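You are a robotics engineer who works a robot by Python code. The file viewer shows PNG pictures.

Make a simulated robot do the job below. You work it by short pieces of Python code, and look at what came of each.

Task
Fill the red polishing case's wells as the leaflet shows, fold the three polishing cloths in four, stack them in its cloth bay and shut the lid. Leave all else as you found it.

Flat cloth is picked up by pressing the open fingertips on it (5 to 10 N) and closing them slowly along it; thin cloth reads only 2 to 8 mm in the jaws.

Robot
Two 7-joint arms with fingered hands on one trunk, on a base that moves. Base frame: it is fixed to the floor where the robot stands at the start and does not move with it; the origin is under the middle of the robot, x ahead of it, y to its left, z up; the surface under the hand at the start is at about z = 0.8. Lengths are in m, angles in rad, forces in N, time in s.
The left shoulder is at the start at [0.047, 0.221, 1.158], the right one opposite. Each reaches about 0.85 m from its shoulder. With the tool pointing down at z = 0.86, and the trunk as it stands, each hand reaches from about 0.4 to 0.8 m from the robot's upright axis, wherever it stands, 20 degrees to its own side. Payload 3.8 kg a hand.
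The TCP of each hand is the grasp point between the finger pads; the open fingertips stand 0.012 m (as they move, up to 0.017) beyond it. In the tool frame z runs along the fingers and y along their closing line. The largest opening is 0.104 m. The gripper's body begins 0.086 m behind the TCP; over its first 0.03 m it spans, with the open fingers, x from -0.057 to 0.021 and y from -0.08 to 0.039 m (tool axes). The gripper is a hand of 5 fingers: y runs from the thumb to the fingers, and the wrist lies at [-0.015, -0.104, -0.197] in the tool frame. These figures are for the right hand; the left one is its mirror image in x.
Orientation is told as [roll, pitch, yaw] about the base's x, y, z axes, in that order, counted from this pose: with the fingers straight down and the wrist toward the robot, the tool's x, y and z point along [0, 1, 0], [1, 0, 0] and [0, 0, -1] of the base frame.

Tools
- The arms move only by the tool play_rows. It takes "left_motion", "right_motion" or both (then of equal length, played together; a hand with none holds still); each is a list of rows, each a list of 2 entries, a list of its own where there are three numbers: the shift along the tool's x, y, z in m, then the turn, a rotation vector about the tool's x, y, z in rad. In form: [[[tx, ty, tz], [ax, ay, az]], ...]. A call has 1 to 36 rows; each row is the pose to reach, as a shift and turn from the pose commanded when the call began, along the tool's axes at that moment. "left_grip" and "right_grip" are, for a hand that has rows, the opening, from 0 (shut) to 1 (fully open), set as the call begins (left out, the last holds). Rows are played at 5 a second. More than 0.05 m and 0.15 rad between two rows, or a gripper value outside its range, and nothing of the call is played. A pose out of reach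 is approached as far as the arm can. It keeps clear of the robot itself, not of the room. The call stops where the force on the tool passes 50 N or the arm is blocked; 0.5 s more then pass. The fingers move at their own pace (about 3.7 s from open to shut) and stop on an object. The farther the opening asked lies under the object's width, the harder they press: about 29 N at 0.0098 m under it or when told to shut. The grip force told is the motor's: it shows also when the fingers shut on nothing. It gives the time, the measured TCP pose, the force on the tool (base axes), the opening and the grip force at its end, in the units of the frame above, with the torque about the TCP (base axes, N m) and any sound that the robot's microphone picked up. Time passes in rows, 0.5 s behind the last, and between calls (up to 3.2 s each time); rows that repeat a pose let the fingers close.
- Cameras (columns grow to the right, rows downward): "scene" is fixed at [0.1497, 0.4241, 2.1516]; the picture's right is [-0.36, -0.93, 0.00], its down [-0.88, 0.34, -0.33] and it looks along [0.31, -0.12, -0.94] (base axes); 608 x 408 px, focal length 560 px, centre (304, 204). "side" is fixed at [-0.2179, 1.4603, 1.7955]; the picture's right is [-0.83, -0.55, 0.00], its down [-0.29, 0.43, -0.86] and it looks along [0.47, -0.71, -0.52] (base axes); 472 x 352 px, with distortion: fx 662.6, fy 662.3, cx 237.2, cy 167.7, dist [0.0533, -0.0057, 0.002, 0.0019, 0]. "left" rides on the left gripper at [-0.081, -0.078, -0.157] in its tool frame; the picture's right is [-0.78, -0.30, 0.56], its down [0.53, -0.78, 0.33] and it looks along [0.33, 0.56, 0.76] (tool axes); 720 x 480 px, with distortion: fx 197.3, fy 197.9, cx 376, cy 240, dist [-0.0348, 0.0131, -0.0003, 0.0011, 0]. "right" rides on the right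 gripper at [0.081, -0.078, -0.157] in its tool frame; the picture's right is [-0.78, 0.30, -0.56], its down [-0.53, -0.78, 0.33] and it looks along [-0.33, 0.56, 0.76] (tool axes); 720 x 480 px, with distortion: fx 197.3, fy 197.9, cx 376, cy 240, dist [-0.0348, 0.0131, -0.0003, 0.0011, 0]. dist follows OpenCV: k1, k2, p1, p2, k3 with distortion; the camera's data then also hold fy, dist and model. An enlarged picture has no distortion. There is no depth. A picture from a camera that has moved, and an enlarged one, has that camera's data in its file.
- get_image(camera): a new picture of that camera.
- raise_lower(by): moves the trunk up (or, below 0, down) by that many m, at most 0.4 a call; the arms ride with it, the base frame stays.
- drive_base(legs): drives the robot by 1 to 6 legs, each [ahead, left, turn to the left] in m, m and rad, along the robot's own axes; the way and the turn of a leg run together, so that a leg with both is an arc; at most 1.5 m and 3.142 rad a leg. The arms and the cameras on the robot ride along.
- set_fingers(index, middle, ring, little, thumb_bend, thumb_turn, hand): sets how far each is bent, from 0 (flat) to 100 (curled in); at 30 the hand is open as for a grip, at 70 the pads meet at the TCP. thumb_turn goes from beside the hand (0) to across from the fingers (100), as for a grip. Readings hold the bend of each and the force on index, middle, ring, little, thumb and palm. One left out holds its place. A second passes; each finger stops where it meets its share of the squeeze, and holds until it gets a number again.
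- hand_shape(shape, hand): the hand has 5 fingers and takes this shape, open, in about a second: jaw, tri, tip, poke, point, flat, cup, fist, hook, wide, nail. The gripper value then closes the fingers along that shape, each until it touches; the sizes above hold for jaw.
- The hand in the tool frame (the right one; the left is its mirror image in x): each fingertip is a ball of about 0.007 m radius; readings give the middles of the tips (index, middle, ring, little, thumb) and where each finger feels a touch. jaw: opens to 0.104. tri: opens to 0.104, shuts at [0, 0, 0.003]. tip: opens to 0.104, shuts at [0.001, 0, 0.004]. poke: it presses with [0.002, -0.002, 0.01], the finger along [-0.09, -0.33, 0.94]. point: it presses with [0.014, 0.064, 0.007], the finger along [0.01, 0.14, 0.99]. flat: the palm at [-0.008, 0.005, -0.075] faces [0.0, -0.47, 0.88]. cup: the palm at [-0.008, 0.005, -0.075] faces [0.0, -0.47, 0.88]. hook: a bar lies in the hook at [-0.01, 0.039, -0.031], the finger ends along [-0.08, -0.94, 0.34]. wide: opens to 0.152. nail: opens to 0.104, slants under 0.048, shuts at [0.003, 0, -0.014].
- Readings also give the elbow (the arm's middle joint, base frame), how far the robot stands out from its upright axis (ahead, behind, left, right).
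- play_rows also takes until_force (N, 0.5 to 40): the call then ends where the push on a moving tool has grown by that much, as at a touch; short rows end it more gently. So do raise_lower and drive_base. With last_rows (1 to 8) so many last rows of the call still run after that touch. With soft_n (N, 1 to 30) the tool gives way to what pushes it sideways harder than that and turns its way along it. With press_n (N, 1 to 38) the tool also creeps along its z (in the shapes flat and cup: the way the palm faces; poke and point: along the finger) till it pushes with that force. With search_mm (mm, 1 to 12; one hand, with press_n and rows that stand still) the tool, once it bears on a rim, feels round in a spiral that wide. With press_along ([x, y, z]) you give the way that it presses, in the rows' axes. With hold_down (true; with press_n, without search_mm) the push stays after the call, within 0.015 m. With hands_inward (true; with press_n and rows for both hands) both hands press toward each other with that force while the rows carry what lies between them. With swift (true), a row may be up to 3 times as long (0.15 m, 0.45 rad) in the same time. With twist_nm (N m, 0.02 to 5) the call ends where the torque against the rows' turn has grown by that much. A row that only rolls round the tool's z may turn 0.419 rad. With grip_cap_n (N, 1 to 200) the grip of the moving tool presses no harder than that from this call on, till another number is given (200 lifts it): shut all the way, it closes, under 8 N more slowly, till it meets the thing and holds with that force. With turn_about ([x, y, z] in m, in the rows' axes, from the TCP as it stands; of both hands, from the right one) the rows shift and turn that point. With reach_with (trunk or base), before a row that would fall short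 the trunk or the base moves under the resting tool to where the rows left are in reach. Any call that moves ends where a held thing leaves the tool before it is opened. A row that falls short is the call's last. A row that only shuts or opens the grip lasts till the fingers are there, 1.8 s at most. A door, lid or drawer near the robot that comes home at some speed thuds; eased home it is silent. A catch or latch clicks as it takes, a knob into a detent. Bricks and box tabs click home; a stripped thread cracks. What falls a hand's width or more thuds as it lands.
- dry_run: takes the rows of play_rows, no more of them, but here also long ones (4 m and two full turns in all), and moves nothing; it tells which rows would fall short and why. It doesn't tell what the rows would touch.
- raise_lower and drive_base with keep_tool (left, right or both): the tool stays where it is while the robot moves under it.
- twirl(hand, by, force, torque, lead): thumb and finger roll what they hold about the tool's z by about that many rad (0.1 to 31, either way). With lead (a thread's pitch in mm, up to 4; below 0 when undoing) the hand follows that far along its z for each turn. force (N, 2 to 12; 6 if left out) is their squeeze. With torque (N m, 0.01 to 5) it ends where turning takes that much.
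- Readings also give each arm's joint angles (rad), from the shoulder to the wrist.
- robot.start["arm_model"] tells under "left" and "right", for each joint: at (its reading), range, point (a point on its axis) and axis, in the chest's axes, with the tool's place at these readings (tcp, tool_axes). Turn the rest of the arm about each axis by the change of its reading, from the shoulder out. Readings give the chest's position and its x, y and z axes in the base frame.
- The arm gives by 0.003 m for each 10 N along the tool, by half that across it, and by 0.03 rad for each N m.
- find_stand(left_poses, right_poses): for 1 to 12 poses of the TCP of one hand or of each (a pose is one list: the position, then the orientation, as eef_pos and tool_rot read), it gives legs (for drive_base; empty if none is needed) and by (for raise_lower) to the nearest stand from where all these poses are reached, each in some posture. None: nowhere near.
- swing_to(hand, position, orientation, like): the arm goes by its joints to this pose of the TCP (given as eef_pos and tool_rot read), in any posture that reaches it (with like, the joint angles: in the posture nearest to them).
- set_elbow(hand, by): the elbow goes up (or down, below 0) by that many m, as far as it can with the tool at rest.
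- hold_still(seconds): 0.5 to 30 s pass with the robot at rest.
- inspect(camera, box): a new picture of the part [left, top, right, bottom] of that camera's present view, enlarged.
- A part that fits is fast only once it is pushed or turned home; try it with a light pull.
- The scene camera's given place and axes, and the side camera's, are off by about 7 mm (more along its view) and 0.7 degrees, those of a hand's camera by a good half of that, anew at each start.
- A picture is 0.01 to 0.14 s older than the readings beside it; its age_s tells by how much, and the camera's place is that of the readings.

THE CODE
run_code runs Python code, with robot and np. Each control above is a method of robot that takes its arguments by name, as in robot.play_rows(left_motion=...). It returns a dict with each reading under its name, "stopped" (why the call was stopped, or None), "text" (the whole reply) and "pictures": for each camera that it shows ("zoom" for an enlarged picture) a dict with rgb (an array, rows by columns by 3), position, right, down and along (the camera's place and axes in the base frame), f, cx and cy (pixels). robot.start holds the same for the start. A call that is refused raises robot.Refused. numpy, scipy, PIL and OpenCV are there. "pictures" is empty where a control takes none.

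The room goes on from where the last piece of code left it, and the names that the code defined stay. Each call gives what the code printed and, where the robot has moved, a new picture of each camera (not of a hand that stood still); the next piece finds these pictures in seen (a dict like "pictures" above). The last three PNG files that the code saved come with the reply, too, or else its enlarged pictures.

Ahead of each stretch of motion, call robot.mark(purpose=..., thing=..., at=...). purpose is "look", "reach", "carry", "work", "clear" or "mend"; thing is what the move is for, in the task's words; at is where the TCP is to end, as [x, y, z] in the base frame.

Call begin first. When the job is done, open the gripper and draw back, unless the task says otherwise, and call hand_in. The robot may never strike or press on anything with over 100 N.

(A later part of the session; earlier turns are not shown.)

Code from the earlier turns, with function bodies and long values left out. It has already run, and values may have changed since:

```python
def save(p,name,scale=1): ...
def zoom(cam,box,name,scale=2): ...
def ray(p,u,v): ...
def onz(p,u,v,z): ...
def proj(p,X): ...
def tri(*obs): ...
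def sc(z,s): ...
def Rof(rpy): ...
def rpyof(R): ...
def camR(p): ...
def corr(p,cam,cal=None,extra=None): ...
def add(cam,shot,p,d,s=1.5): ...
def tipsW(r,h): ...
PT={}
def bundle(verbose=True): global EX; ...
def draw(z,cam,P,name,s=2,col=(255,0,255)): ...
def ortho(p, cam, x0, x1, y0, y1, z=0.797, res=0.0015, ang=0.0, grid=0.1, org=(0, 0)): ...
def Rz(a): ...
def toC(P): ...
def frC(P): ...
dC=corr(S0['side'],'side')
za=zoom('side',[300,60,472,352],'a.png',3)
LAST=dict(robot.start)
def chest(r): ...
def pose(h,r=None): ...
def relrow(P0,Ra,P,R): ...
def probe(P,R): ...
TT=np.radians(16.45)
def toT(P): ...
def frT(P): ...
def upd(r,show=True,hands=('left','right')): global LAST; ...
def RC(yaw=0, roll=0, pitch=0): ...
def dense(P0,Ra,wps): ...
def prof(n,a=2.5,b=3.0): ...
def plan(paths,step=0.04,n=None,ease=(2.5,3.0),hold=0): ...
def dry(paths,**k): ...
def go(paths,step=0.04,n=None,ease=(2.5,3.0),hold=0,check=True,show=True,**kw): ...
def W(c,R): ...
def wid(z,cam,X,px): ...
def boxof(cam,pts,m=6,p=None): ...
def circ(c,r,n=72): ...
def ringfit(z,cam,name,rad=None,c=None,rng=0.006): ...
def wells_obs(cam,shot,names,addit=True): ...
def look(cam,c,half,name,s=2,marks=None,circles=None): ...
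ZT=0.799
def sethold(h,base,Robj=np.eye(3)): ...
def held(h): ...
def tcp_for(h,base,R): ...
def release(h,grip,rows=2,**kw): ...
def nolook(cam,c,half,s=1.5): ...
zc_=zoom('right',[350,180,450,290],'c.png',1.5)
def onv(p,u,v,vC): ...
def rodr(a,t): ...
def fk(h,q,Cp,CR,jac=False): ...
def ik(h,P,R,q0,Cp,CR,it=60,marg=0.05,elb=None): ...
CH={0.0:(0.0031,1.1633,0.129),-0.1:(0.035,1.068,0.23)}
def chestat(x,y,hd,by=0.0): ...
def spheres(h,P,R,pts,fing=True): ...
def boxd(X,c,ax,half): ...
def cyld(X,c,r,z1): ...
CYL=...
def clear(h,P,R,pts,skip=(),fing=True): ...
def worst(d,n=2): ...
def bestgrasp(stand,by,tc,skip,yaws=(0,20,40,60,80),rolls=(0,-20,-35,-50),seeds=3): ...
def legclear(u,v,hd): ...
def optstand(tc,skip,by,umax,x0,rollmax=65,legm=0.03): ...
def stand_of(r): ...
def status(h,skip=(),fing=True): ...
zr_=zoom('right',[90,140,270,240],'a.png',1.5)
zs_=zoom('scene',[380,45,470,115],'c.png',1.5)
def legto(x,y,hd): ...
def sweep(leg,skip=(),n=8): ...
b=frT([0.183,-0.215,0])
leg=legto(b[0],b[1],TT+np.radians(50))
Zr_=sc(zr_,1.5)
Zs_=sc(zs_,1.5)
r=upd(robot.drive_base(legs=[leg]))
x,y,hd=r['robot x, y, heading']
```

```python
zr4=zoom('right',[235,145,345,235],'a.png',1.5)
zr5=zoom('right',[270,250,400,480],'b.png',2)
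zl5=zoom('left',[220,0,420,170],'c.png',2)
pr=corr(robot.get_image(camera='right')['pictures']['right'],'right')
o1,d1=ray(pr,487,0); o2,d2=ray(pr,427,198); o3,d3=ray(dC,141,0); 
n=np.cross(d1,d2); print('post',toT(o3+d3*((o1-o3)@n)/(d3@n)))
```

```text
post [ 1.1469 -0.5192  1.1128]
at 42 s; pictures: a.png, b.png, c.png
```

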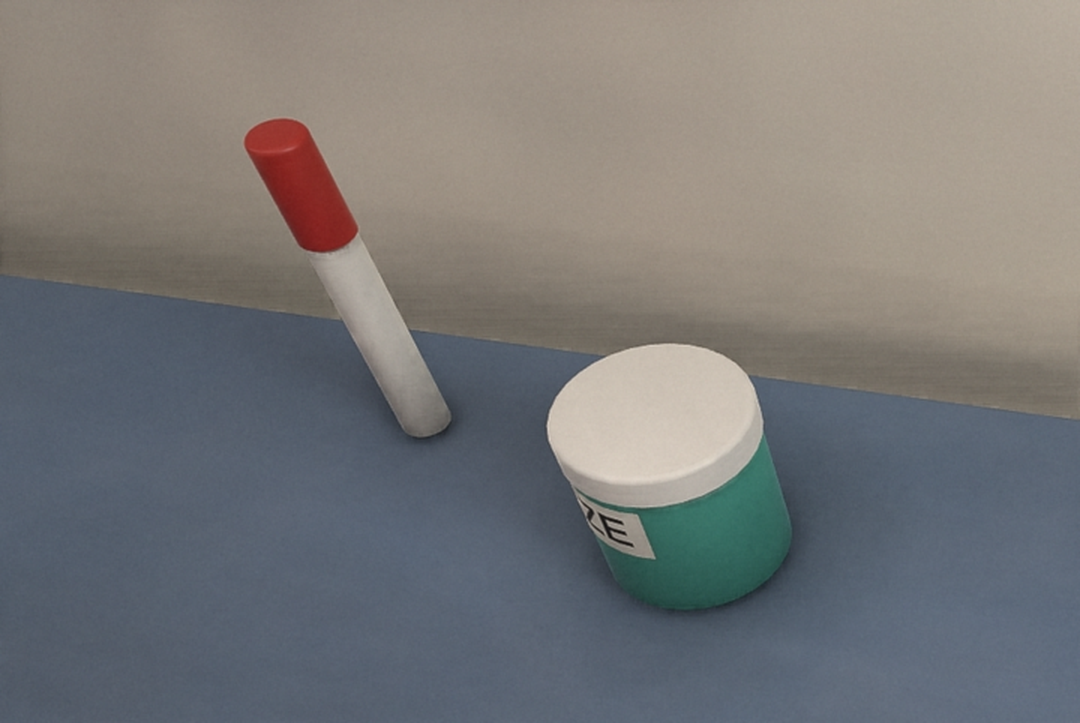

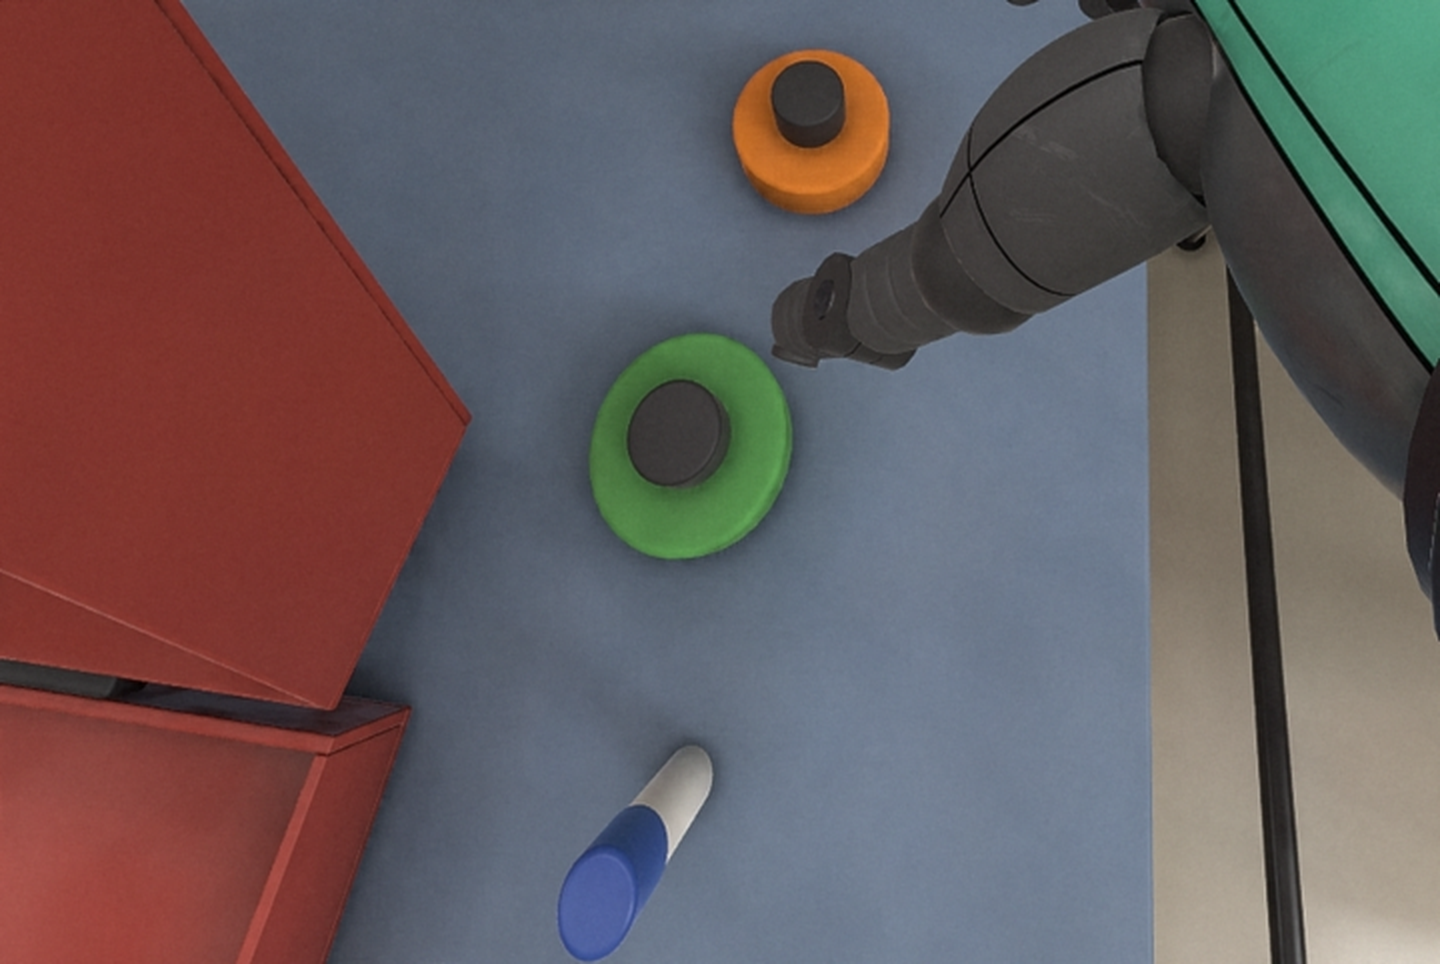

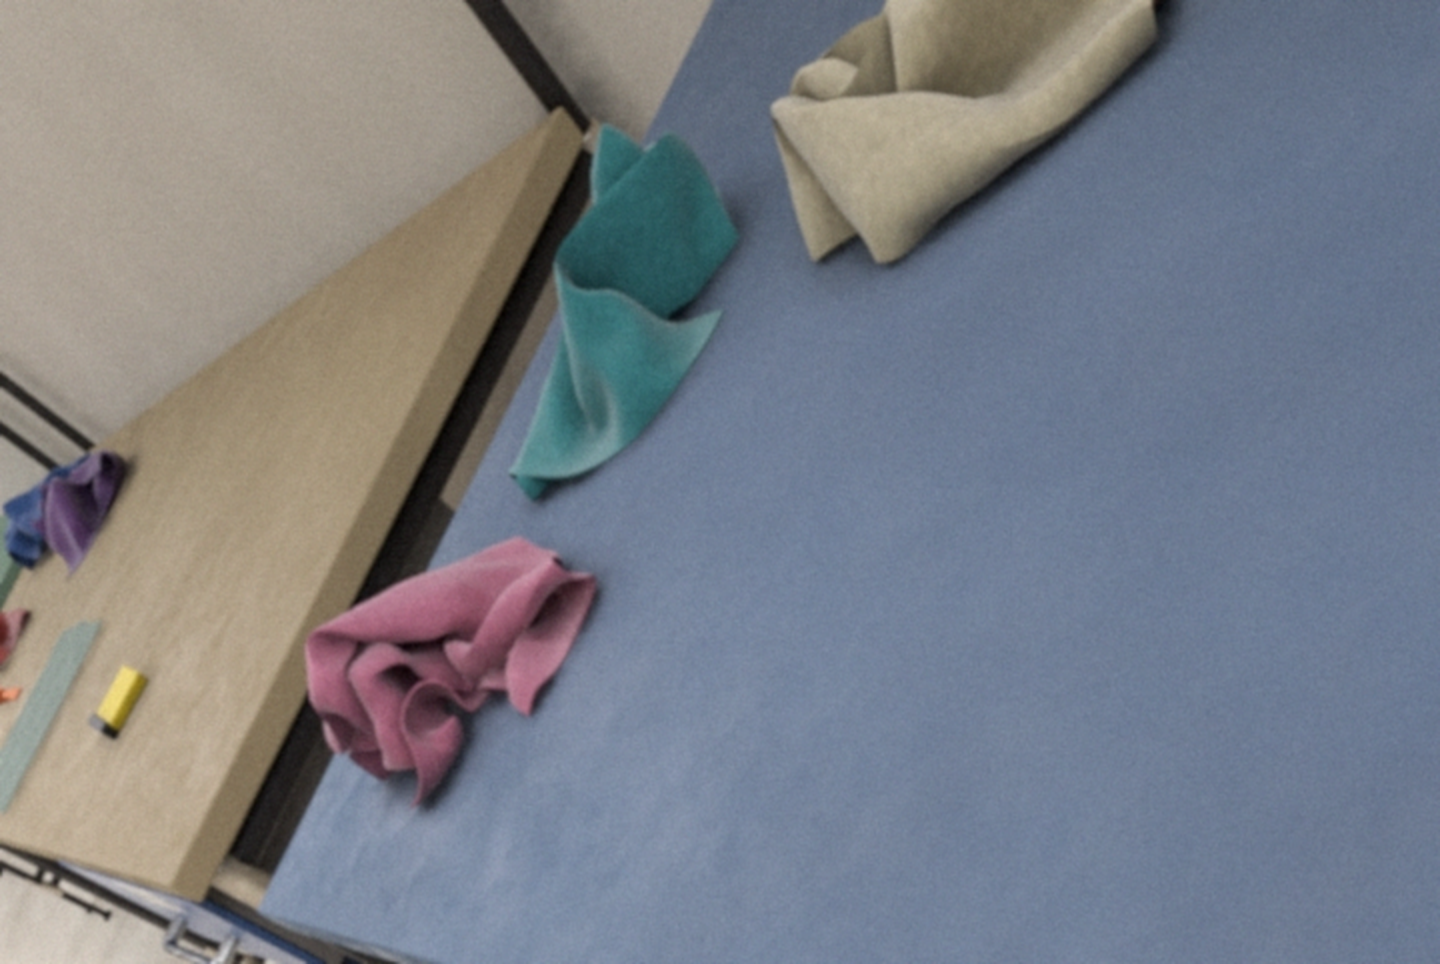

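```python
add('right','r3',sc(zr4,1.5),{'penR':(277,137),'jar':(654,413)},2.5)
add('right','r3',sc(zr5,2),{'penB':(596,904),'padG':(675,433),'padO':(807,93),'cRB':(331,738),'lidRB':(334,709)},2.5)
bundle()
for n in ('jar','penR','penB','padG','padO'): print(n,toC(PT[n]), toC(PT[n]-EX['r3'][:3]))
CYL['padO']=(tuple(toC(PT['padO'])[:2]),0.036,0.852)
def simulate(h,paths,q0=None,skip=(),k=0.0,fing=True,every=1,**kw):
    rows,ab=plan(paths,**kw); q=np.array(q0 if q0 is not None else LAST[h+'_joint angles']); Cp,CR=chest(LAST)
    for i,(P,R) in enumerate(zip(*ab[h])):
        q,e=ik(h,P,R,q,Cp,CR,30,marg=0.0); p,r_,pts=fk(h,q,Cp,CR)
        if i%every==0 or i==len(ab[h][0])-1: print(i,np.round(toC(P),3),'e%.3f'%e,np.round(q,2),'elb',np.round(toC(pts[3]),2),worst(clear(h,p,r_,pts,skip+('wall',),fing),2))
    return q
cj=toC(PT['jar'])
pj=[W([0.93,-0.40,0.96],RC(-8,35)),W([cj[0]-0.004,cj[1]-0.045,0.905],RC(-5,35))]
simulate('right',{'right':pj+[W([cj[0],cj[1],0.843],RC(-5,35))]},skip=('jar',))
print(dry({'right':pj+[W([cj[0],cj[1],0.843],RC(-5,35))]}))
```

```text
cost 39.12332422201669 113
scene [ 0.0013 -0.0052 -0.002  -0.0092  0.0089  0.0115]
side [ 0.003   0.0012 -0.0012 -0.0067 -0.0016  0.0014]
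left [-0.0025 -0.0013 -0.001   0.0063  0.0008 -0.0117]
right [-0.0008  0.0036  0.0012 -0.0021  0.0001 -0.0027]
l0 [ 0.0002  0.0009  0.0003 -0.0032 -0.0018 -0.    ]
l1 [ 0.0006 -0.0008  0.0013 -0.     -0.0007  0.0018]
l2 [-0.0001  0.0005 -0.0005  0.0005  0.0003 -0.0008]
r0 [ 0.0005  0.0002 -0.0019 -0.0003 -0.0006 -0.0028]
r1 [-0.0007 -0.0003  0.0004  0.0002  0.0004  0.0018]
r2 [-0.0006  0.0007 -0.0004  0.0001  0.0005  0.0008]
r3 [-0.     -0.0006  0.0004 -0.0004 -0.0002  0.0007]
jar [ 1.0333 -0.2767  0.8566] [ 1.0335 -0.2761  0.8562]
penR [ 1.0746 -0.1673  0.9094] [ 1.0748 -0.1668  0.9089]
penB [ 0.6314 -0.427   0.9082] [ 0.6316 -0.4264  0.9078]
padG [ 0.7237 -0.4084  0.8548] [ 0.7239 -0.4078  0.8543]
padO [ 0.8541 -0.4307  0.8561] [ 0.8544 -0.4301  0.8557]
0 [ 0.795 -0.469  1.   ] e0.000 [ 1.87  2.54 -1.26  1.96  1.88 -1.05  0.6 ] elb [ 0.36 -0.61  1.05] [('lid', 0.13, 'cam'), ('case', 0.143, 'upper')]
1 [ 0.816 -0.461  0.995] e0.000 [ 1.86  2.47 -1.27  1.92  1.86 -1.03  0.62] elb [ 0.38 -0.62  1.05] [('lid', 0.122, 'cam'), ('padO', 0.14, 'fing')]
2 [ 0.848 -0.446  0.987] e0.000 [ 1.83  2.36 -1.3   1.85  1.83 -0.98  0.64] elb [ 0.41 -0.61  1.06] [('lid', 0.109, 'cam'), ('padO', 0.127, 'fing')]
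3 [ 0.88  -0.429  0.978] e0.000 [ 1.81  2.25 -1.32  1.77  1.8  -0.94  0.65] elb [ 0.44 -0.61  1.06] [('lid', 0.095, 'cam'), ('padO', 0.116, 'fing')]
4 [ 0.911 -0.412  0.967] e0.000 [ 1.79  2.14 -1.34  1.69  1.78 -0.91  0.66] elb [ 0.48 -0.6   1.06] [('lid', 0.082, 'cam'), ('padO', 0.109, 'fing')]
5 [ 0.941 -0.393  0.956] e0.000 [ 1.77  2.03 -1.36  1.59  1.76 -0.88  0.65] elb [ 0.51 -0.59  1.06] [('lid', 0.08, 'cam'), ('padO', 0.109, 'fing')]
6 [ 0.972 -0.375  0.945] e0.000 [ 1.76  1.91 -1.38  1.47  1.76 -0.85  0.63] elb [ 0.54 -0.57  1.06] [('lid', 0.09, 'cam'), ('padO', 0.112, 'thumb')]
7 [ 1.001 -0.356  0.932] e0.000 [ 1.76  1.79 -1.4   1.35  1.77 -0.83  0.6 ] elb [ 0.57 -0.55  1.05] [('lid', 0.107, 'cam'), ('padO', 0.117, 'thumb')]
8 [ 1.025 -0.333  0.915] e0.000 [ 1.75  1.68 -1.43  1.24  1.79 -0.79  0.56] elb [ 0.59 -0.53  1.05] [('table', 0.103, 'fing'), ('lid', 0.111, 'fore')]
9 [ 1.031 -0.308  0.889] e0.000 [ 1.72  1.63 -1.47  1.22  1.79 -0.71  0.59] elb [ 0.6  -0.52  1.05] [('table', 0.077, 'fing'), ('lid', 0.095, 'fore')]
10 [ 1.033 -0.29   0.864] e0.000 [ 1.68  1.6  -1.51  1.23  1.79 -0.64  0.62] elb [ 0.61 -0.51  1.04] [('table', 0.052, 'fing'), ('lid', 0.084, 'fore')]
11 [ 1.033 -0.28   0.848] e0.000 [ 1.66  1.58 -1.53  1.23  1.79 -0.59  0.64] elb [ 0.61 -0.51  1.04] [('table', 0.036, 'fing'), ('lid', 0.078, 'fore')]
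12 [ 1.033 -0.277  0.843] e0.000 [ 1.66  1.57 -1.54  1.23  1.79 -0.58  0.65] elb [ 0.61 -0.51  1.04] [('table', 0.031, 'fing'), ('lid', 0.076, 'fore')]
every row is in reach (13 rows)
at 42 s; pictures: scene, side
```

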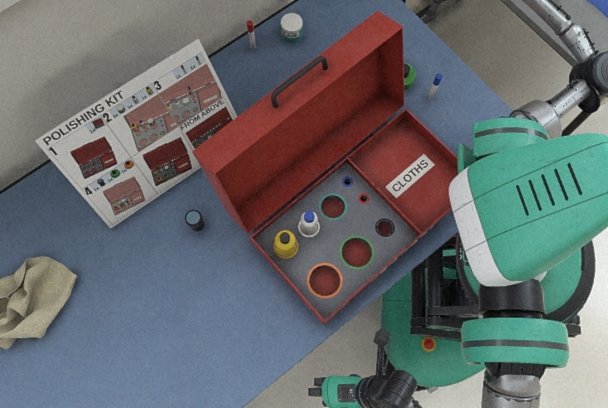

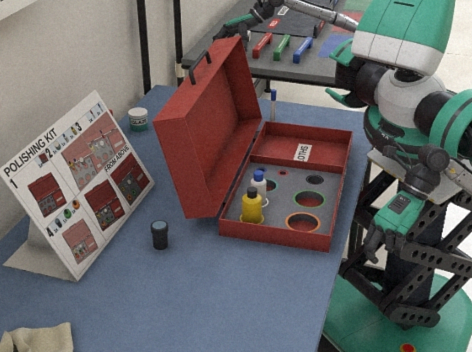

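```python
def dryw(h,wps):
    P0,Ra=pose(h); t=robot.dry_run(**{h+'_motion':[relrow(P0,Ra,P,R) for P,R in wps]})['text'].split('\n')[0]; return t[:230]
for nm,tc,rolls in (('teal',(0.57,-0.008,0.85),(20,35)),('red',(0.535,-0.081,0.9),(60,)),('blue',(0.595,-0.081,0.9),(0,30))):
  for ro in rolls:
    for yw in (-60,-40,-20,0,20,40,60):
        R=RC(yw,ro); wps=[W([0.60,-0.46,1.0],RC(-10+0.3*yw,ro)),W([0.56,-0.25,0.97],RC(0.7*yw,ro)),W([tc[0],tc[1],tc[2]+0.06],R),W(tc,R)]
        print(nm,ro,yw,dryw('right',wps))
```

```text
for a place from wh
teal 20 -20 right hand would fall short: row 1, 2, 3, 4 (row 1: joint 2, 6 at its end (1 is at the shoulder); short by 0.058 m and 0.087 rad; another posture of the arm reaches the last pose; with reach_with the robot looks for a place from w
teal 20 0 right hand would fall short: row 1, 2, 3, 4 (row 1: joint 2, 6 at its end (1 is at the shoulder); short by 0.052 m and 0.07 rad; the last pose is in reach with the trunk moved by 0.05 m; with reach_with the robot looks for a place
teal 20 20 right hand would fall short: row 1, 2, 3, 4 (row 1: joint 2, 6 at its end (1 is at the shoulder); short by 0.048 m and 0.07 rad; the last pose is in reach with the trunk moved by 0.05 m; with reach_with the robot looks for a place
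teal 20 40 right hand would fall short: row 1, 2, 3, 4 (row 1: joint 2, 6 at its end (1 is at the shoulder); short by 0.045 m and 0.087 rad; the last pose is in reach with the trunk moved by 0.05 m; with reach_with the robot looks for a plac
teal 20 60 right hand would fall short: row 1, 2, 3, 4 (row 1: joint 2, 6 at its end (1 is at the shoulder); short by 0.037 m and 0.07 rad; another posture of the arm reaches the last pose; with reach_with the robot looks for a place from wh
teal 35 -60 right hand would fall short: row 1, 2, 3, 4 (row 1: joint 1, 2, 6 at its end (1 is at the shoulder); short by 0.086 m and 0.14 rad; another posture of the arm reaches the last pose; with reach_with the robot looks for a place from
teal 35 -40 right hand would fall short: row 1, 2, 3, 4 (row 1: joint 1, 2, 6 at its end (1 is at the shoulder); short by 0.082 m and 0.087 rad; the last pose is in reach with the trunk moved by 0.05 m; with reach_with the robot looks for a p
teal 35 -20 right hand would fall short: row 1, 2, 3, 4 (row 1: joint 1, 2, 6 at its end (1 is at the shoulder); short by 0.077 m and 0.035 rad; the last pose is in reach with the trunk moved by 0.05 m; with reach_with the robot looks for a p
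teal 35 0 right hand would fall short: row 1, 2, 3, 4 (row 1: joint 2, 6 at its end (1 is at the shoulder); short by 0.072 m and 0.0 rad; the last pose is in reach with the trunk moved by 0.1 m; with reach_with the robot looks for a place f
teal 35 20 right hand would fall short: row 1, 2, 3, 4 (row 1: joint 2, 6 at its end (1 is at the shoulder); short by 0.068 m and 0.052 rad; the last pose is in reach with the trunk moved by 0.1 m; with reach_with the robot looks for a place
teal 35 40 right hand would fall short: row 1, 2, 3, 4 (row 1: joint 2, 6 at its end (1 is at the shoulder); short by 0.06 m and 0.07 rad; the last pose is in reach with the trunk moved by 0.05 m; with reach_with the robot looks for a place 
teal 35 60 right hand would fall short: row 1, 2, 3, 4 (row 1: joint 2, 6 at its end (1 is at the shoulder); short by 0.054 m and 0.105 rad; another posture of the arm reaches the last pose; with reach_with the robot looks for a place from w
red 60 -60 right hand would fall short: row 1, 2, 3, 4 (row 1: joint 1, 2 at its end (1 is at the shoulder); short by 0.129 m and 0.367 rad; the last pose is in reach with the trunk moved by 0.05 m; with reach_with the robot looks for a plac
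red 60 -40 right hand would fall short: row 1, 2, 3, 4 (row 1: joint 1, 2 at its end (1 is at the shoulder); short by 0.124 m and 0.314 rad; the last pose is in reach with the trunk moved by 0.1 m; with reach_with the robot looks for a place
red 60 -20 right hand would fall short: row 1, 2, 3, 4 (row 1: joint 1, 2 at its end (1 is at the shoulder); short by 0.119 m and 0.279 rad; the last pose is in reach with the trunk moved by 0.15 m; with reach_with the robot looks for a plac
red 60 0 right hand would fall short: row 1, 2, 3, 4 (row 1: joint 1, 2 at its end (1 is at the shoulder); short by 0.114 m and 0.279 rad; the last pose is in reach with the trunk moved by 0.15 m; with reach_with the robot looks for a plac
red 60 20 right hand would fall short: row 1, 2, 3, 4 (row 1: joint 1, 2 at its end (1 is at the shoulder); short by 0.107 m and 0.262 rad; the last pose is in reach with the trunk moved by 0.15 m; with reach_with the robot looks for a plac
red 60 40 right hand would fall short: row 1, 2, 3, 4 (row 1: joint 1, 2 at its end (1 is at the shoulder); short by 0.099 m and 0.262 rad; the last pose is in reach with the trunk moved by 0.1 m; with reach_with the robot looks for a place
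red 60 60 right hand would fall short: row 1, 2, 3, 4 (row 1: joint 1, 2 at its end (1 is at the shoulder); short by 0.089 m and 0.262 rad; another posture of the arm reaches the last pose; with reach_with the robot looks for a place from w
blue 0 -60 right hand would fall short: row 1, 2, 3, 4 (row 1: joint 2, 4, 6 at its end (1 is at the shoulder); short by 0.039 m and 0.14 rad; another posture of the arm reaches the last pose; with reach_with the robot looks for a place from
blue 0 -40 right hand would fall short: row 1, 2, 3, 4 (row 1: joint 2, 4, 6 at its end (1 is at the shoulder); short by 0.035 m and 0.122 rad; another posture of the arm reaches the last pose; with reach_with the robot looks for a place fro
blue 0 -20 right hand would fall short: row 1, 2, 3, 4 (row 1: joint 2, 4, 6 at its end (1 is at the shoulder); short by 0.029 m and 0.087 rad; another posture of the arm reaches the last pose; with reach_with the robot looks for a place fro
blue 0 0 right hand would fall short: row 1, 2, 3, 4 (row 1: joint 2, 4, 6 at its end (1 is at the shoulder); short by 0.027 m and 0.087 rad; another posture of the arm reaches the last pose; with reach_with the robot looks for a place fro
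blue 0 20 right hand would fall short: row 1, 2, 3, 4 (row 1: joint 2, 4, 6 at its end (1 is at the shoulder); short by 0.025 m and 0.087 rad; the last pose is in reach with the trunk moved by -0.1 m; with reach_with the robot looks for a p
blue 0 40 right hand would fall short: row 1, 2, 3, 4 (row 1: joint 2, 4, 6 at its end (1 is at the shoulder); short by 0.02 m and 0.07 rad; the last pose is in reach with the trunk moved by 0.1 m; with reach_with the robot looks for a plac
blue 0 60 right hand would fall short: row 1, 2, 3, 4 (row 1: joint 2, 6 at its end (1 is at the shoulder); short by 0.02 m and 0.07 rad; the last pose is in reach with the trunk moved by -0.1 m; with reach_with the robot looks for a place 
blue 30 -60 right hand would fall short: row 1, 2, 3, 4 (row 1: joint 2, 6 at its end (1 is at the shoulder); short by 0.08 m and 0.122 rad; another posture of the arm reaches the last pose; with reach_with the robot looks for a place from wh
blue 30 -40 right hand would fall short: row 1, 2, 3, 4 (row 1: joint 2, 6 at its end (1 is at the shoulder); short by 0.075 m and 0.087 rad; the last pose is in reach with the trunk moved by 0.05 m; with reach_with the robot looks for a plac
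blue 30 -20 right hand would fall short: row 1, 2, 3, 4 (row 1: joint 2, 6 at its end (1 is at the shoulder); short by 0.071 m and 0.052 rad; the last pose is in reach with the trunk moved by 0.15 m; with reach_with the robot looks for a plac
blue 30 0 right hand would fall short: row 1, 2, 3, 4 (row 1: joint 2, 6 at its end (1 is at the shoulder); short by 0.067 m and 0.017 rad; the last pose is in reach with the trunk moved by 0.15 m; with reach_with the robot looks for a plac
blue 30 20 right hand would fall short: row 1, 2, 3, 4 (row 1: joint 2, 6 at its end (1 is at the shoulder); short by 0.06 m and 0.035 rad; the last pose is in reach with the trunk moved by 0.15 m; with reach_with the robot looks for a place
blue 30 40 right hand would fall short: row 1, 2, 3, 4 (row 1: joint 2, 6 at its end (1 is at the shoulder); short by 0.056 m and 0.07 rad; the last pose is in reach with the trunk moved by 0.1 m; with reach_with the robot looks for a place 
blue 30 60 right hand would fall short: row 1, 2, 3, 4 (row 1: joint 2, 6 at its end (1 is at the shoulder); short by 0.048 m and 0.087 rad; another posture of the arm reaches the last pose; with reach_with the robot looks for a place from w
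at 42 s; pictures: scene, side
```

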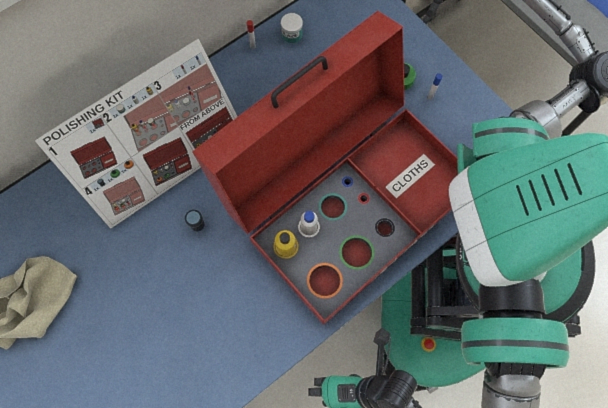

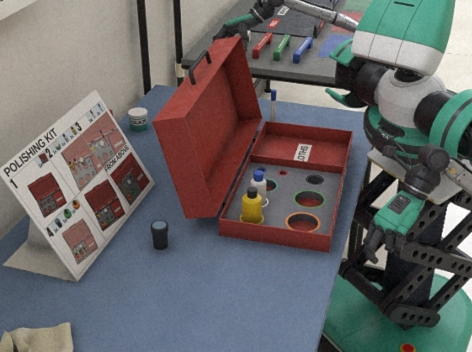

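```python
Cp,CR=chest(LAST); CpP=Cp+frT([-0.18,0,0])
for nm,tc,ro in (('teal',(0.57,-0.008,0.85),35),('red',(0.535,-0.081,0.9),60),('blue',(0.595,-0.081,0.9),0),('green',(0.445,0.027,0.85),0),('orange',(0.445,0.132,0.85),0)):
    for yw in (-20,0,20,40):
        q=np.array(LAST['right_joint angles'])
        for P,R in zip(*dense(frC([0.67,-0.45,1.0]),RC(-10,ro),[W([0.54,-0.25,0.97],RC(0.7*yw,ro)),W(tc,RC(yw,ro))])[:2]) if False else []: pass
        Pp,Rp,_=dense(frC([0.67,-0.45,1.0]),RC(-10,ro),[W([0.54,-0.25,0.97],RC(0.7*yw,ro)),W(tc,RC(yw,ro))]); em=0
        for i in list(range(0,400,25))+[399]:
            q,e=ik('right',Pp[i],Rp[i].as_matrix(),q,CpP,CR,30,marg=0.02); em=max(em,e)
        p,r_,pts=fk('right',q,CpP,CR); print(nm,yw,'e%.3f %.3f'%(em,e),np.round(q,2),np.round(toC(pts[3]),2),worst(clear('right',p,r_,pts,('wall',),False),2))
r=upd(robot.hand_shape(shape='tri',hand='right'),False)
r=go({'right':pj},step=0.035,right_grip=0.88); status('right',('jar','wall'))
P=pose('right')[0]
zt=look('right',PT['jar'],0.06,'a.png',1.5,tipsW(LAST,'right'),[(PT['jar'],0.0305),([*PT['jar'][:2],ZT],0.029)]);
```

```text
teal -20 e0.036 0.000 [ 1.48  1.23 -1.33  2.26  0.56 -1.52  2.39] [ 0.48 -0.42  1.01] [('case', 0.026, 'hand'), ('lid', 0.068, 'hand')]
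teal 0 e0.014 0.000 [ 1.49  1.42 -1.35  2.26  0.67 -1.09  2.07] [ 0.46 -0.46  1.03] [('case', 0.026, 'hand'), ('lid', 0.046, 'hand')]
teal 20 e0.000 0.000 [ 1.57  1.5  -1.42  2.15  0.98 -0.73  1.55] [ 0.44 -0.48  1.04] [('lid', 0.025, 'hand'), ('case', 0.026, 'hand')]
teal 40 e0.000 0.000 [ 1.71  1.48 -1.56  1.96  1.61 -0.61  0.74] [ 0.45 -0.48  1.04] [('lid', 0.006, 'hand'), ('case', 0.026, 'hand')]
red -20 e0.075 0.075 [ 2.95  2.55 -2.55  2.49  0.57 -1.05  1.61] [ 0.27 -0.5   0.83] [('table', -0.022, 'elbow'), ('case', 0.04, 'hand')]
red 0 e0.031 0.014 [ 2.09  1.98 -2.04  2.49  0.47 -0.56  2.21] [ 0.34 -0.57  1.01] [('case', 0.039, 'hand'), ('lid', 0.07, 'hand')]
red 20 e0.011 0.000 [ 1.65  1.95 -1.63  2.33  1.6  -0.19  1.09] [ 0.35 -0.57  1.06] [('case', 0.042, 'hand'), ('lid', 0.055, 'hand')]
red 40 e0.000 0.000 [ 2.31  1.87 -2.14  2.06  2.3  -0.63  0.21] [ 0.37 -0.55  1.  ] [('lid', 0.031, 'hand'), ('case', 0.042, 'hand')]
blue -20 e0.000 0.000 [ 1.89  1.14 -1.48  2.    1.03 -1.92  1.85] [ 0.49 -0.39  1.06] [('lid', 0.047, 'hand'), ('case', 0.102, 'hand')]
blue 0 e0.000 0.000 [ 1.09  1.07 -0.56  2.09  0.73 -1.95  1.32] [ 0.47 -0.39  0.96] [('lid', 0.041, 'hand'), ('case', 0.067, 'elbow')]
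blue 20 e0.000 0.000 [ 1.12  1.29 -0.62  2.13  0.95 -1.6   1.09] [ 0.46 -0.44  1.  ] [('lid', 0.035, 'hand'), ('case', 0.102, 'hand')]
blue 40 e0.000 0.000 [ 1.25  1.45 -0.79  2.11  1.18 -1.28  0.75] [ 0.45 -0.47  1.03] [('lid', 0.031, 'hand'), ('case', 0.102, 'hand')]
green -20 e0.000 0.000 [-0.91  2.55  1.17  2.    1.39 -1.79  2.46] [ 0.47 -0.24  1.13] [('case', 0.052, 'hand'), ('bw', 0.084, 'hand')]
green 0 e0.001 0.000 [ 1.73  0.77 -1.46  2.14  0.95 -1.97  2.01] [ 0.49 -0.28  1.02] [('case', 0.052, 'hand'), ('bw', 0.078, 'hand')]
green 20 e0.007 0.000 [ 1.23  0.77 -0.95  2.24  0.63 -1.96  1.45] [ 0.47 -0.31  0.93] [('case', 0.022, 'elbow'), ('table', 0.07, 'elbow')]
green 40 e0.005 0.000 [ 1.22  0.93 -0.93  2.29  0.76 -1.67  1.17] [ 0.48 -0.35  0.95] [('case', 0.04, 'elbow'), ('bw', 0.067, 'hand')]
orange -20 e0.001 0.000 [ 2.22  0.25 -2.02  1.55  1.49 -1.69  2.34] [ 0.43 -0.15  1.14] [('case', 0.052, 'hand'), ('by', 0.07, 'hand')]
orange 0 e0.000 0.000 [ 1.8   0.44 -1.52  1.72  0.95 -1.89  1.95] [ 0.47 -0.19  1.04] [('case', 0.052, 'hand'), ('by', 0.064, 'hand')]
orange 20 e0.001 0.000 [ 1.46  0.5  -1.15  1.85  0.63 -1.88  1.47] [ 0.47 -0.21  0.96] [('case', 0.047, 'elbow'), ('by', 0.058, 'hand')]
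orange 40 e0.000 0.000 [ 1.36  0.58 -1.04  1.93  0.65 -1.68  1.12] [ 0.47 -0.24  0.94] [('case', 0.031, 'elbow'), ('by', 0.053, 'hand')]
t=47.0 stopped=None
 right C[ 1.0291 -0.3214  0.9052] rot[35.  -0.2 -4.9] F[-0.3, -0.1, 0.3] w=0.0908 ff=0.1 elbC[ 0.597 -0.525  1.048] q[ 1.76  1.65 -1.46  1.23  1.79 -0.76  0.56]
  * right joints allow a turn about the tool's z of: [1.396, -1.047]
 clear right [('table', 0.093, 'fing'), ('lid', 0.104, 'fore'), ('penB', 0.108, 'elbow'), ('padO', 0.128, 'hand')] wrist [ 0.914 -0.437  1.058] shoulder [ 0.385 -0.323  1.045]
at 47 s; pictures: scene, right, side, a.png
```

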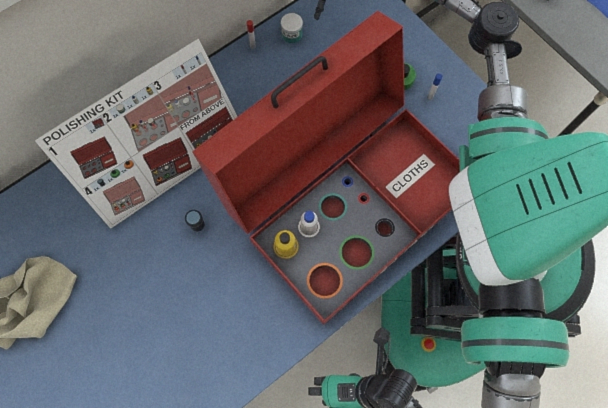

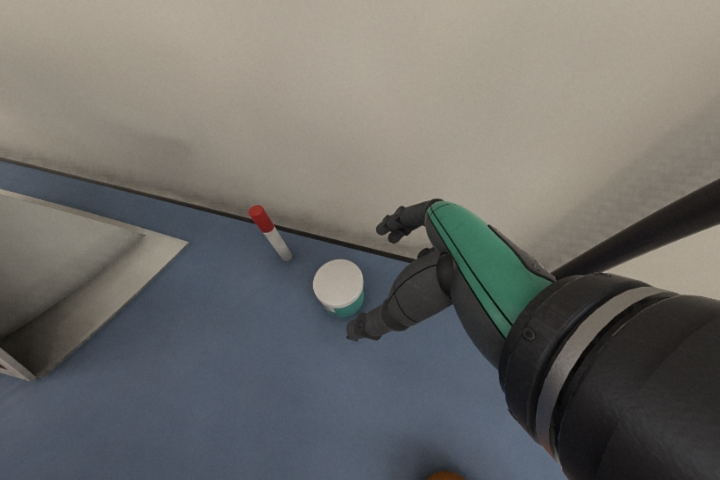

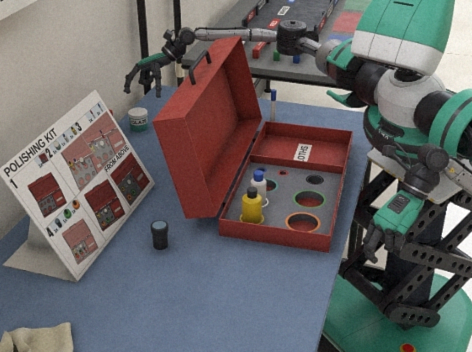

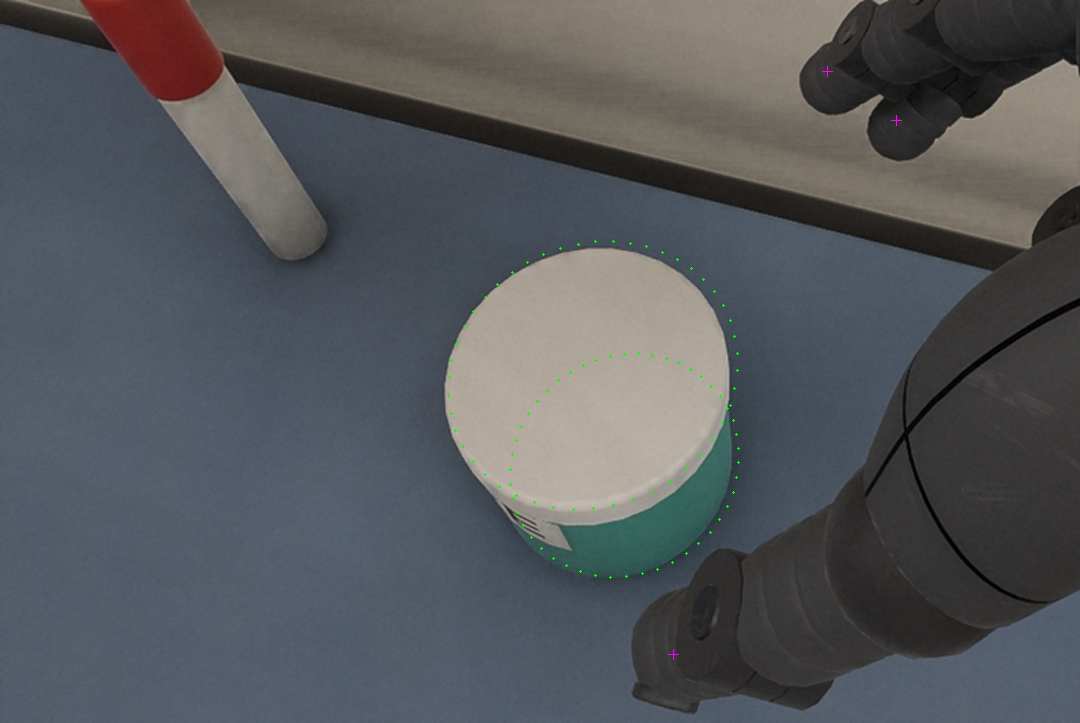

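```python
ja=onz(corr(zt,'right'),587,377,0.8566); cja=toC(ja); print(cja)
gj=[cja[0]+0.002,cja[1],0.841]
r=go({'right':[W([gj[0],gj[1]-0.016,0.866],RC(-5,35)),W(gj,RC(-5,35))]},step=0.022); status('right',('jar','wall'))
r=upd(robot.play_rows(right_motion=[[[0,0,0],[0,0,0]]]*3,right_grip=0.0,grip_cap_n=18),hands=('right',)); print(r['right_finger forces'])
zt=look('right',PT['jar']-[0,0,0.02],0.06,'a.png',1.5,tipsW(LAST,'right'),[(ja,0.0305),([*ja[:2],ZT],0.029)]);
look('side',PT['jar']-[0,0,0.01],0.07,'b.png',2,tipsW(LAST,'right'),[(PT['jar'],0.0305),([*PT['jar'][:2],ZT],0.029)]);
```

```text
[ 1.0304 -0.2761  0.8566]
t=48.8 stopped=None
 right C[ 1.033  -0.2757  0.841 ] rot[35.  -0.1 -4.9] F[-0.3, 0.0, 0.5] w=0.0908 ff=0.1 elbC[ 0.612 -0.507  1.041] q[ 1.65  1.57 -1.54  1.24  1.78 -0.57  0.66]
  * right joints allow a turn about the tool's z of: [1.396, -0.175]
 clear right [('table', 0.029, 'fing'), ('lid', 0.076, 'fore'), ('padO', 0.088, 'w2'), ('penB', 0.09, 'elbow')] wrist [ 0.918 -0.392  0.994] shoulder [ 0.385 -0.323  1.045]
t=51.4 stopped=None
 right C[ 1.0328 -0.2756  0.8408] rot[35.  -0.1 -4.9] F[0.1, -0.1, 0.5] w=0.0481 ff=17.7 elbC[ 0.612 -0.507  1.041] q[ 1.65  1.57 -1.54  1.24  1.77 -0.57  0.66]
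  * left_mean force: [-0.05, 0.19, 0.09]
  * right_mean force: [-0.15, -0.14, 0.49]
  * right_touch: [[0.0089, 0.026, 0.0033], [-0.0079, 0.0269, 0.0043], None, None, [-0.0012, -0.0286, 0.0033]]
  * right joints allow a turn about the tool's z of: [1.396, -0.175]
[8.9, 8.5, 0.0, 0.1, 16.9, 0.0]
at 51 s; pictures: scene, right, side, a.png, b.png
```

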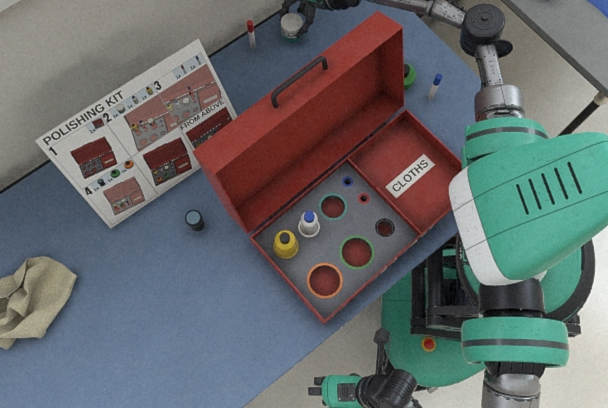

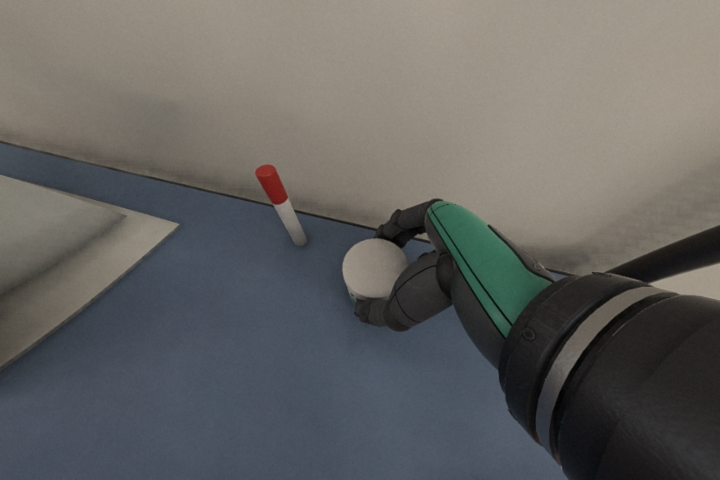

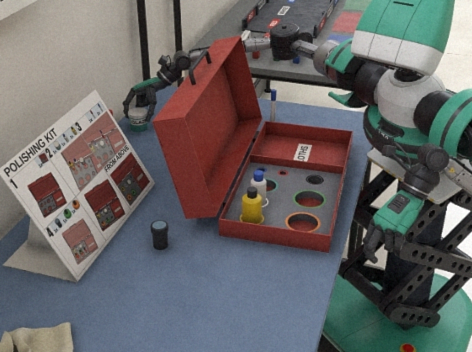

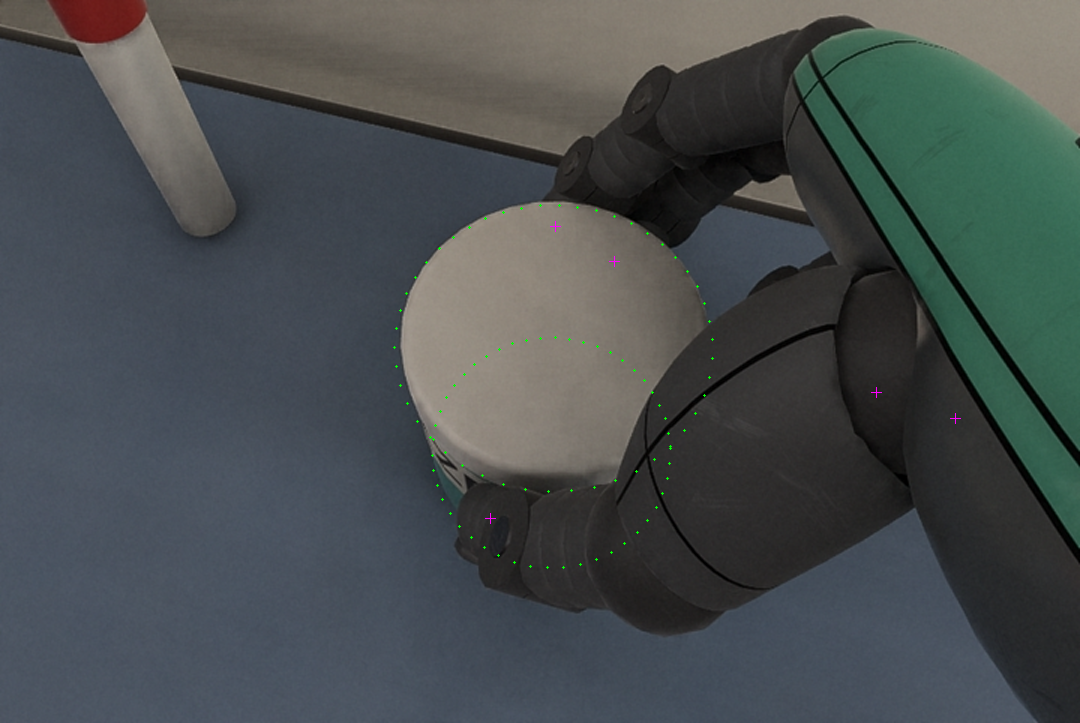

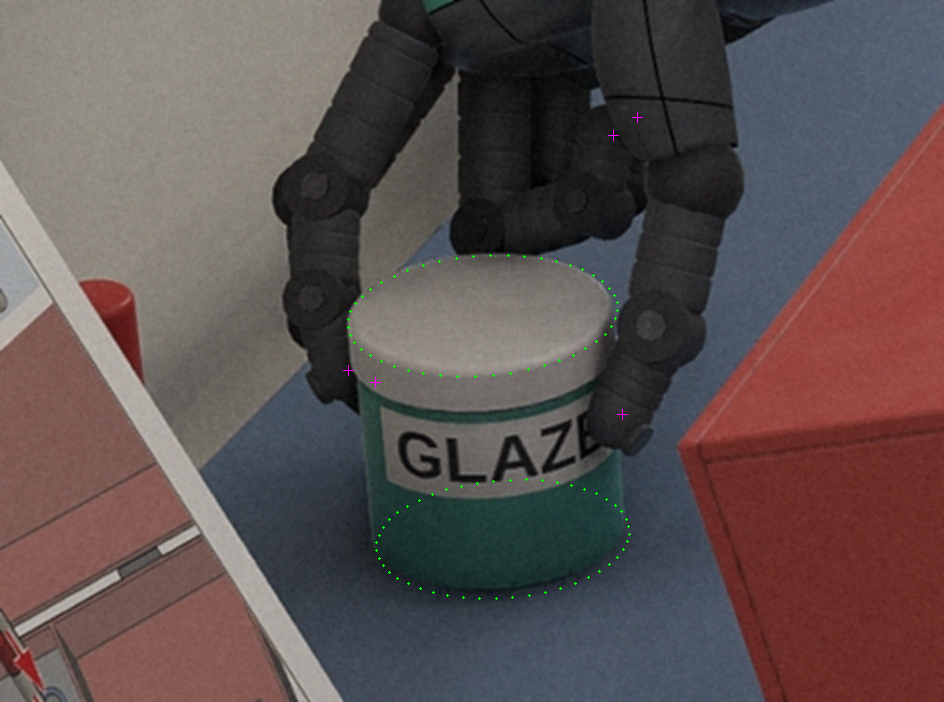

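```python
sethold('right',[*(ja+frC([0.001,0,0]))[:2],ZT]); Rg=pose('right')[1]
robot.mark(purpose='carry',thing='glaze jar',at=[float(x) for x in PT['teal'][:2]]+[0.845])
pth=[W([1.03,-0.285,0.885],Rg),W([0.97,-0.38,0.955],Rg),W([0.84,-0.45,0.995],Rz(np.radians(5))@Rg)]
simulate('right',{'right':pth},skip=('jar',),every=3)
r=go({'right':pth},step=0.035); status('right',('jar','wall'))
x,y,hd=LAST['robot x, y, heading']; STB=(x,y,hd); b=np.array([x,y,0])+frC([-0.21,0,0]); leg=legto(b[0],b[1],hd); sweep(leg,('jar','wall'),4)
r=upd(robot.drive_base(legs=[leg])); status('right',('jar','wall'))
```

```text
0 [ 1.033 -0.276  0.848] e0.000 [ 1.66  1.57 -1.53  1.24  1.77 -0.59  0.66] elb [ 0.61 -0.51  1.04] [('table', 0.036, 'fing'), ('lid', 0.076, 'fore')]
3 [ 1.012 -0.321  0.922] e0.000 [ 1.76  1.71 -1.42  1.32  1.74 -0.8   0.63] elb [ 0.58 -0.54  1.05] [('lid', 0.098, 'wrist'), ('table', 0.109, 'fing')]
6 [ 0.95  -0.397  0.966] e0.000 [ 1.82  1.98 -1.35  1.49  1.82 -0.95  0.52] elb [ 0.52 -0.58  1.05] [('lid', 0.096, 'cam'), ('padO', 0.123, 'fing')]
9 [ 0.863 -0.443  0.992] e0.000 [ 1.89  2.25 -1.3   1.69  1.92 -1.09  0.42] elb [ 0.45 -0.61  1.05] [('lid', 0.121, 'thumb'), ('padO', 0.131, 'fing')]
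11 [ 0.84  -0.45   0.995] e0.000 [ 1.91  2.31 -1.29  1.75  1.95 -1.12  0.4 ] elb [ 0.43 -0.61  1.04] [('lid', 0.124, 'thumb'), ('padO', 0.135, 'fing')]
t=54.5 stopped=None
 right C[ 0.84   -0.4494  0.9965] rot[35.  -0.1 -0.3] F[-0.1, -0.1, -1.2] w=0.0477 ff=18.2 elbC[ 0.428 -0.613  1.036] q[ 1.94  2.31 -1.29  1.75  1.92 -1.14  0.42]
  * right_touch: [[0.0084, 0.0268, 0.0032], [-0.0082, 0.0262, 0.0042], None, None, [0.0007, -0.0284, 0.0032]]
  * right joints allow a turn about the tool's z of: [2.443, -1.745]
 clear right [('lid', 0.123, 'thumb'), ('padO', 0.137, 'fing'), ('case', 0.142, 'upper'), ('padG', 0.164, 'thumb')] wrist [ 0.734 -0.575  1.15 ] shoulder [ 0.385 -0.323  1.045]
0.25 [ 0.127 -0.224] leg 0.076 [('left', array([0.19, 0.27, 0.89]), [('table', 0.16, 'fing'), ('case', 0.181, 'fing')]), ('right', array([ 0.79, -0.45,  1.  ]), [('lid', 0.122, 'thumb'), ('padO', 0.14, 'fing')])]
0.50 [ 0.074 -0.226] leg 0.113 [('left', array([0.14, 0.27, 0.89]), [('table', 0.2, 'fing'), ('case', 0.224, 'fing')]), ('right', array([ 0.74, -0.45,  1.  ]), [('penB', 0.115, 'thumb'), ('lid', 0.122, 'thumb')])]
0.75 [ 0.022 -0.229] leg 0.150 [('left', array([0.08, 0.27, 0.89]), [('table', 0.245, 'fing'), ('case', 0.269, 'fing')]), ('right', array([ 0.68, -0.45,  1.  ]), [('penB', 0.105, 'thumb'), ('lid', 0.122, 'fing')])]
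1.00 [-0.031 -0.232] leg 0.187 [('left', array([0.03, 0.27, 0.89]), [('table', 0.291, 'fing'), ('case', 0.317, 'fing')]), ('right', array([ 0.63, -0.45,  1.  ]), [('penB', 0.097, 'fing'), ('lid', 0.124, 'fing')])]
t=56.6 stopped=None
 left C[0.0285 0.2652 0.8942] rot[ 0.4  4.9 50. ] F[-0.1, 0.2, 0.0] w=0.0705 ff=0.1 elbC[-0.315  0.189  0.924] q[ 0.22  1.11  0.4   2.51  1.11 -1.76  0.74]
 right C[ 0.6283 -0.4516  0.9971] rot[35.   0.  -0.2] F[-0.3, 0.0, -1.1] w=0.0473 ff=17.9 elbC[ 0.217 -0.615  1.036] q[ 1.94  2.31 -1.29  1.75  1.92 -1.14  0.42]
  * right_touch: [[0.0073, 0.0271, 0.0042], [-0.0081, 0.0274, 0.0039], None, None, [-0.0012, -0.0293, 0.0026]]
 clear right [('penB', 0.098, 'fing'), ('lid', 0.125, 'fing'), ('padG', 0.154, 'fing'), ('table', 0.185, 'fing')] wrist [ 0.524 -0.577  1.151] shoulder [ 0.173 -0.326  1.045]
at 57 s; pictures: scene, right, left, side
```

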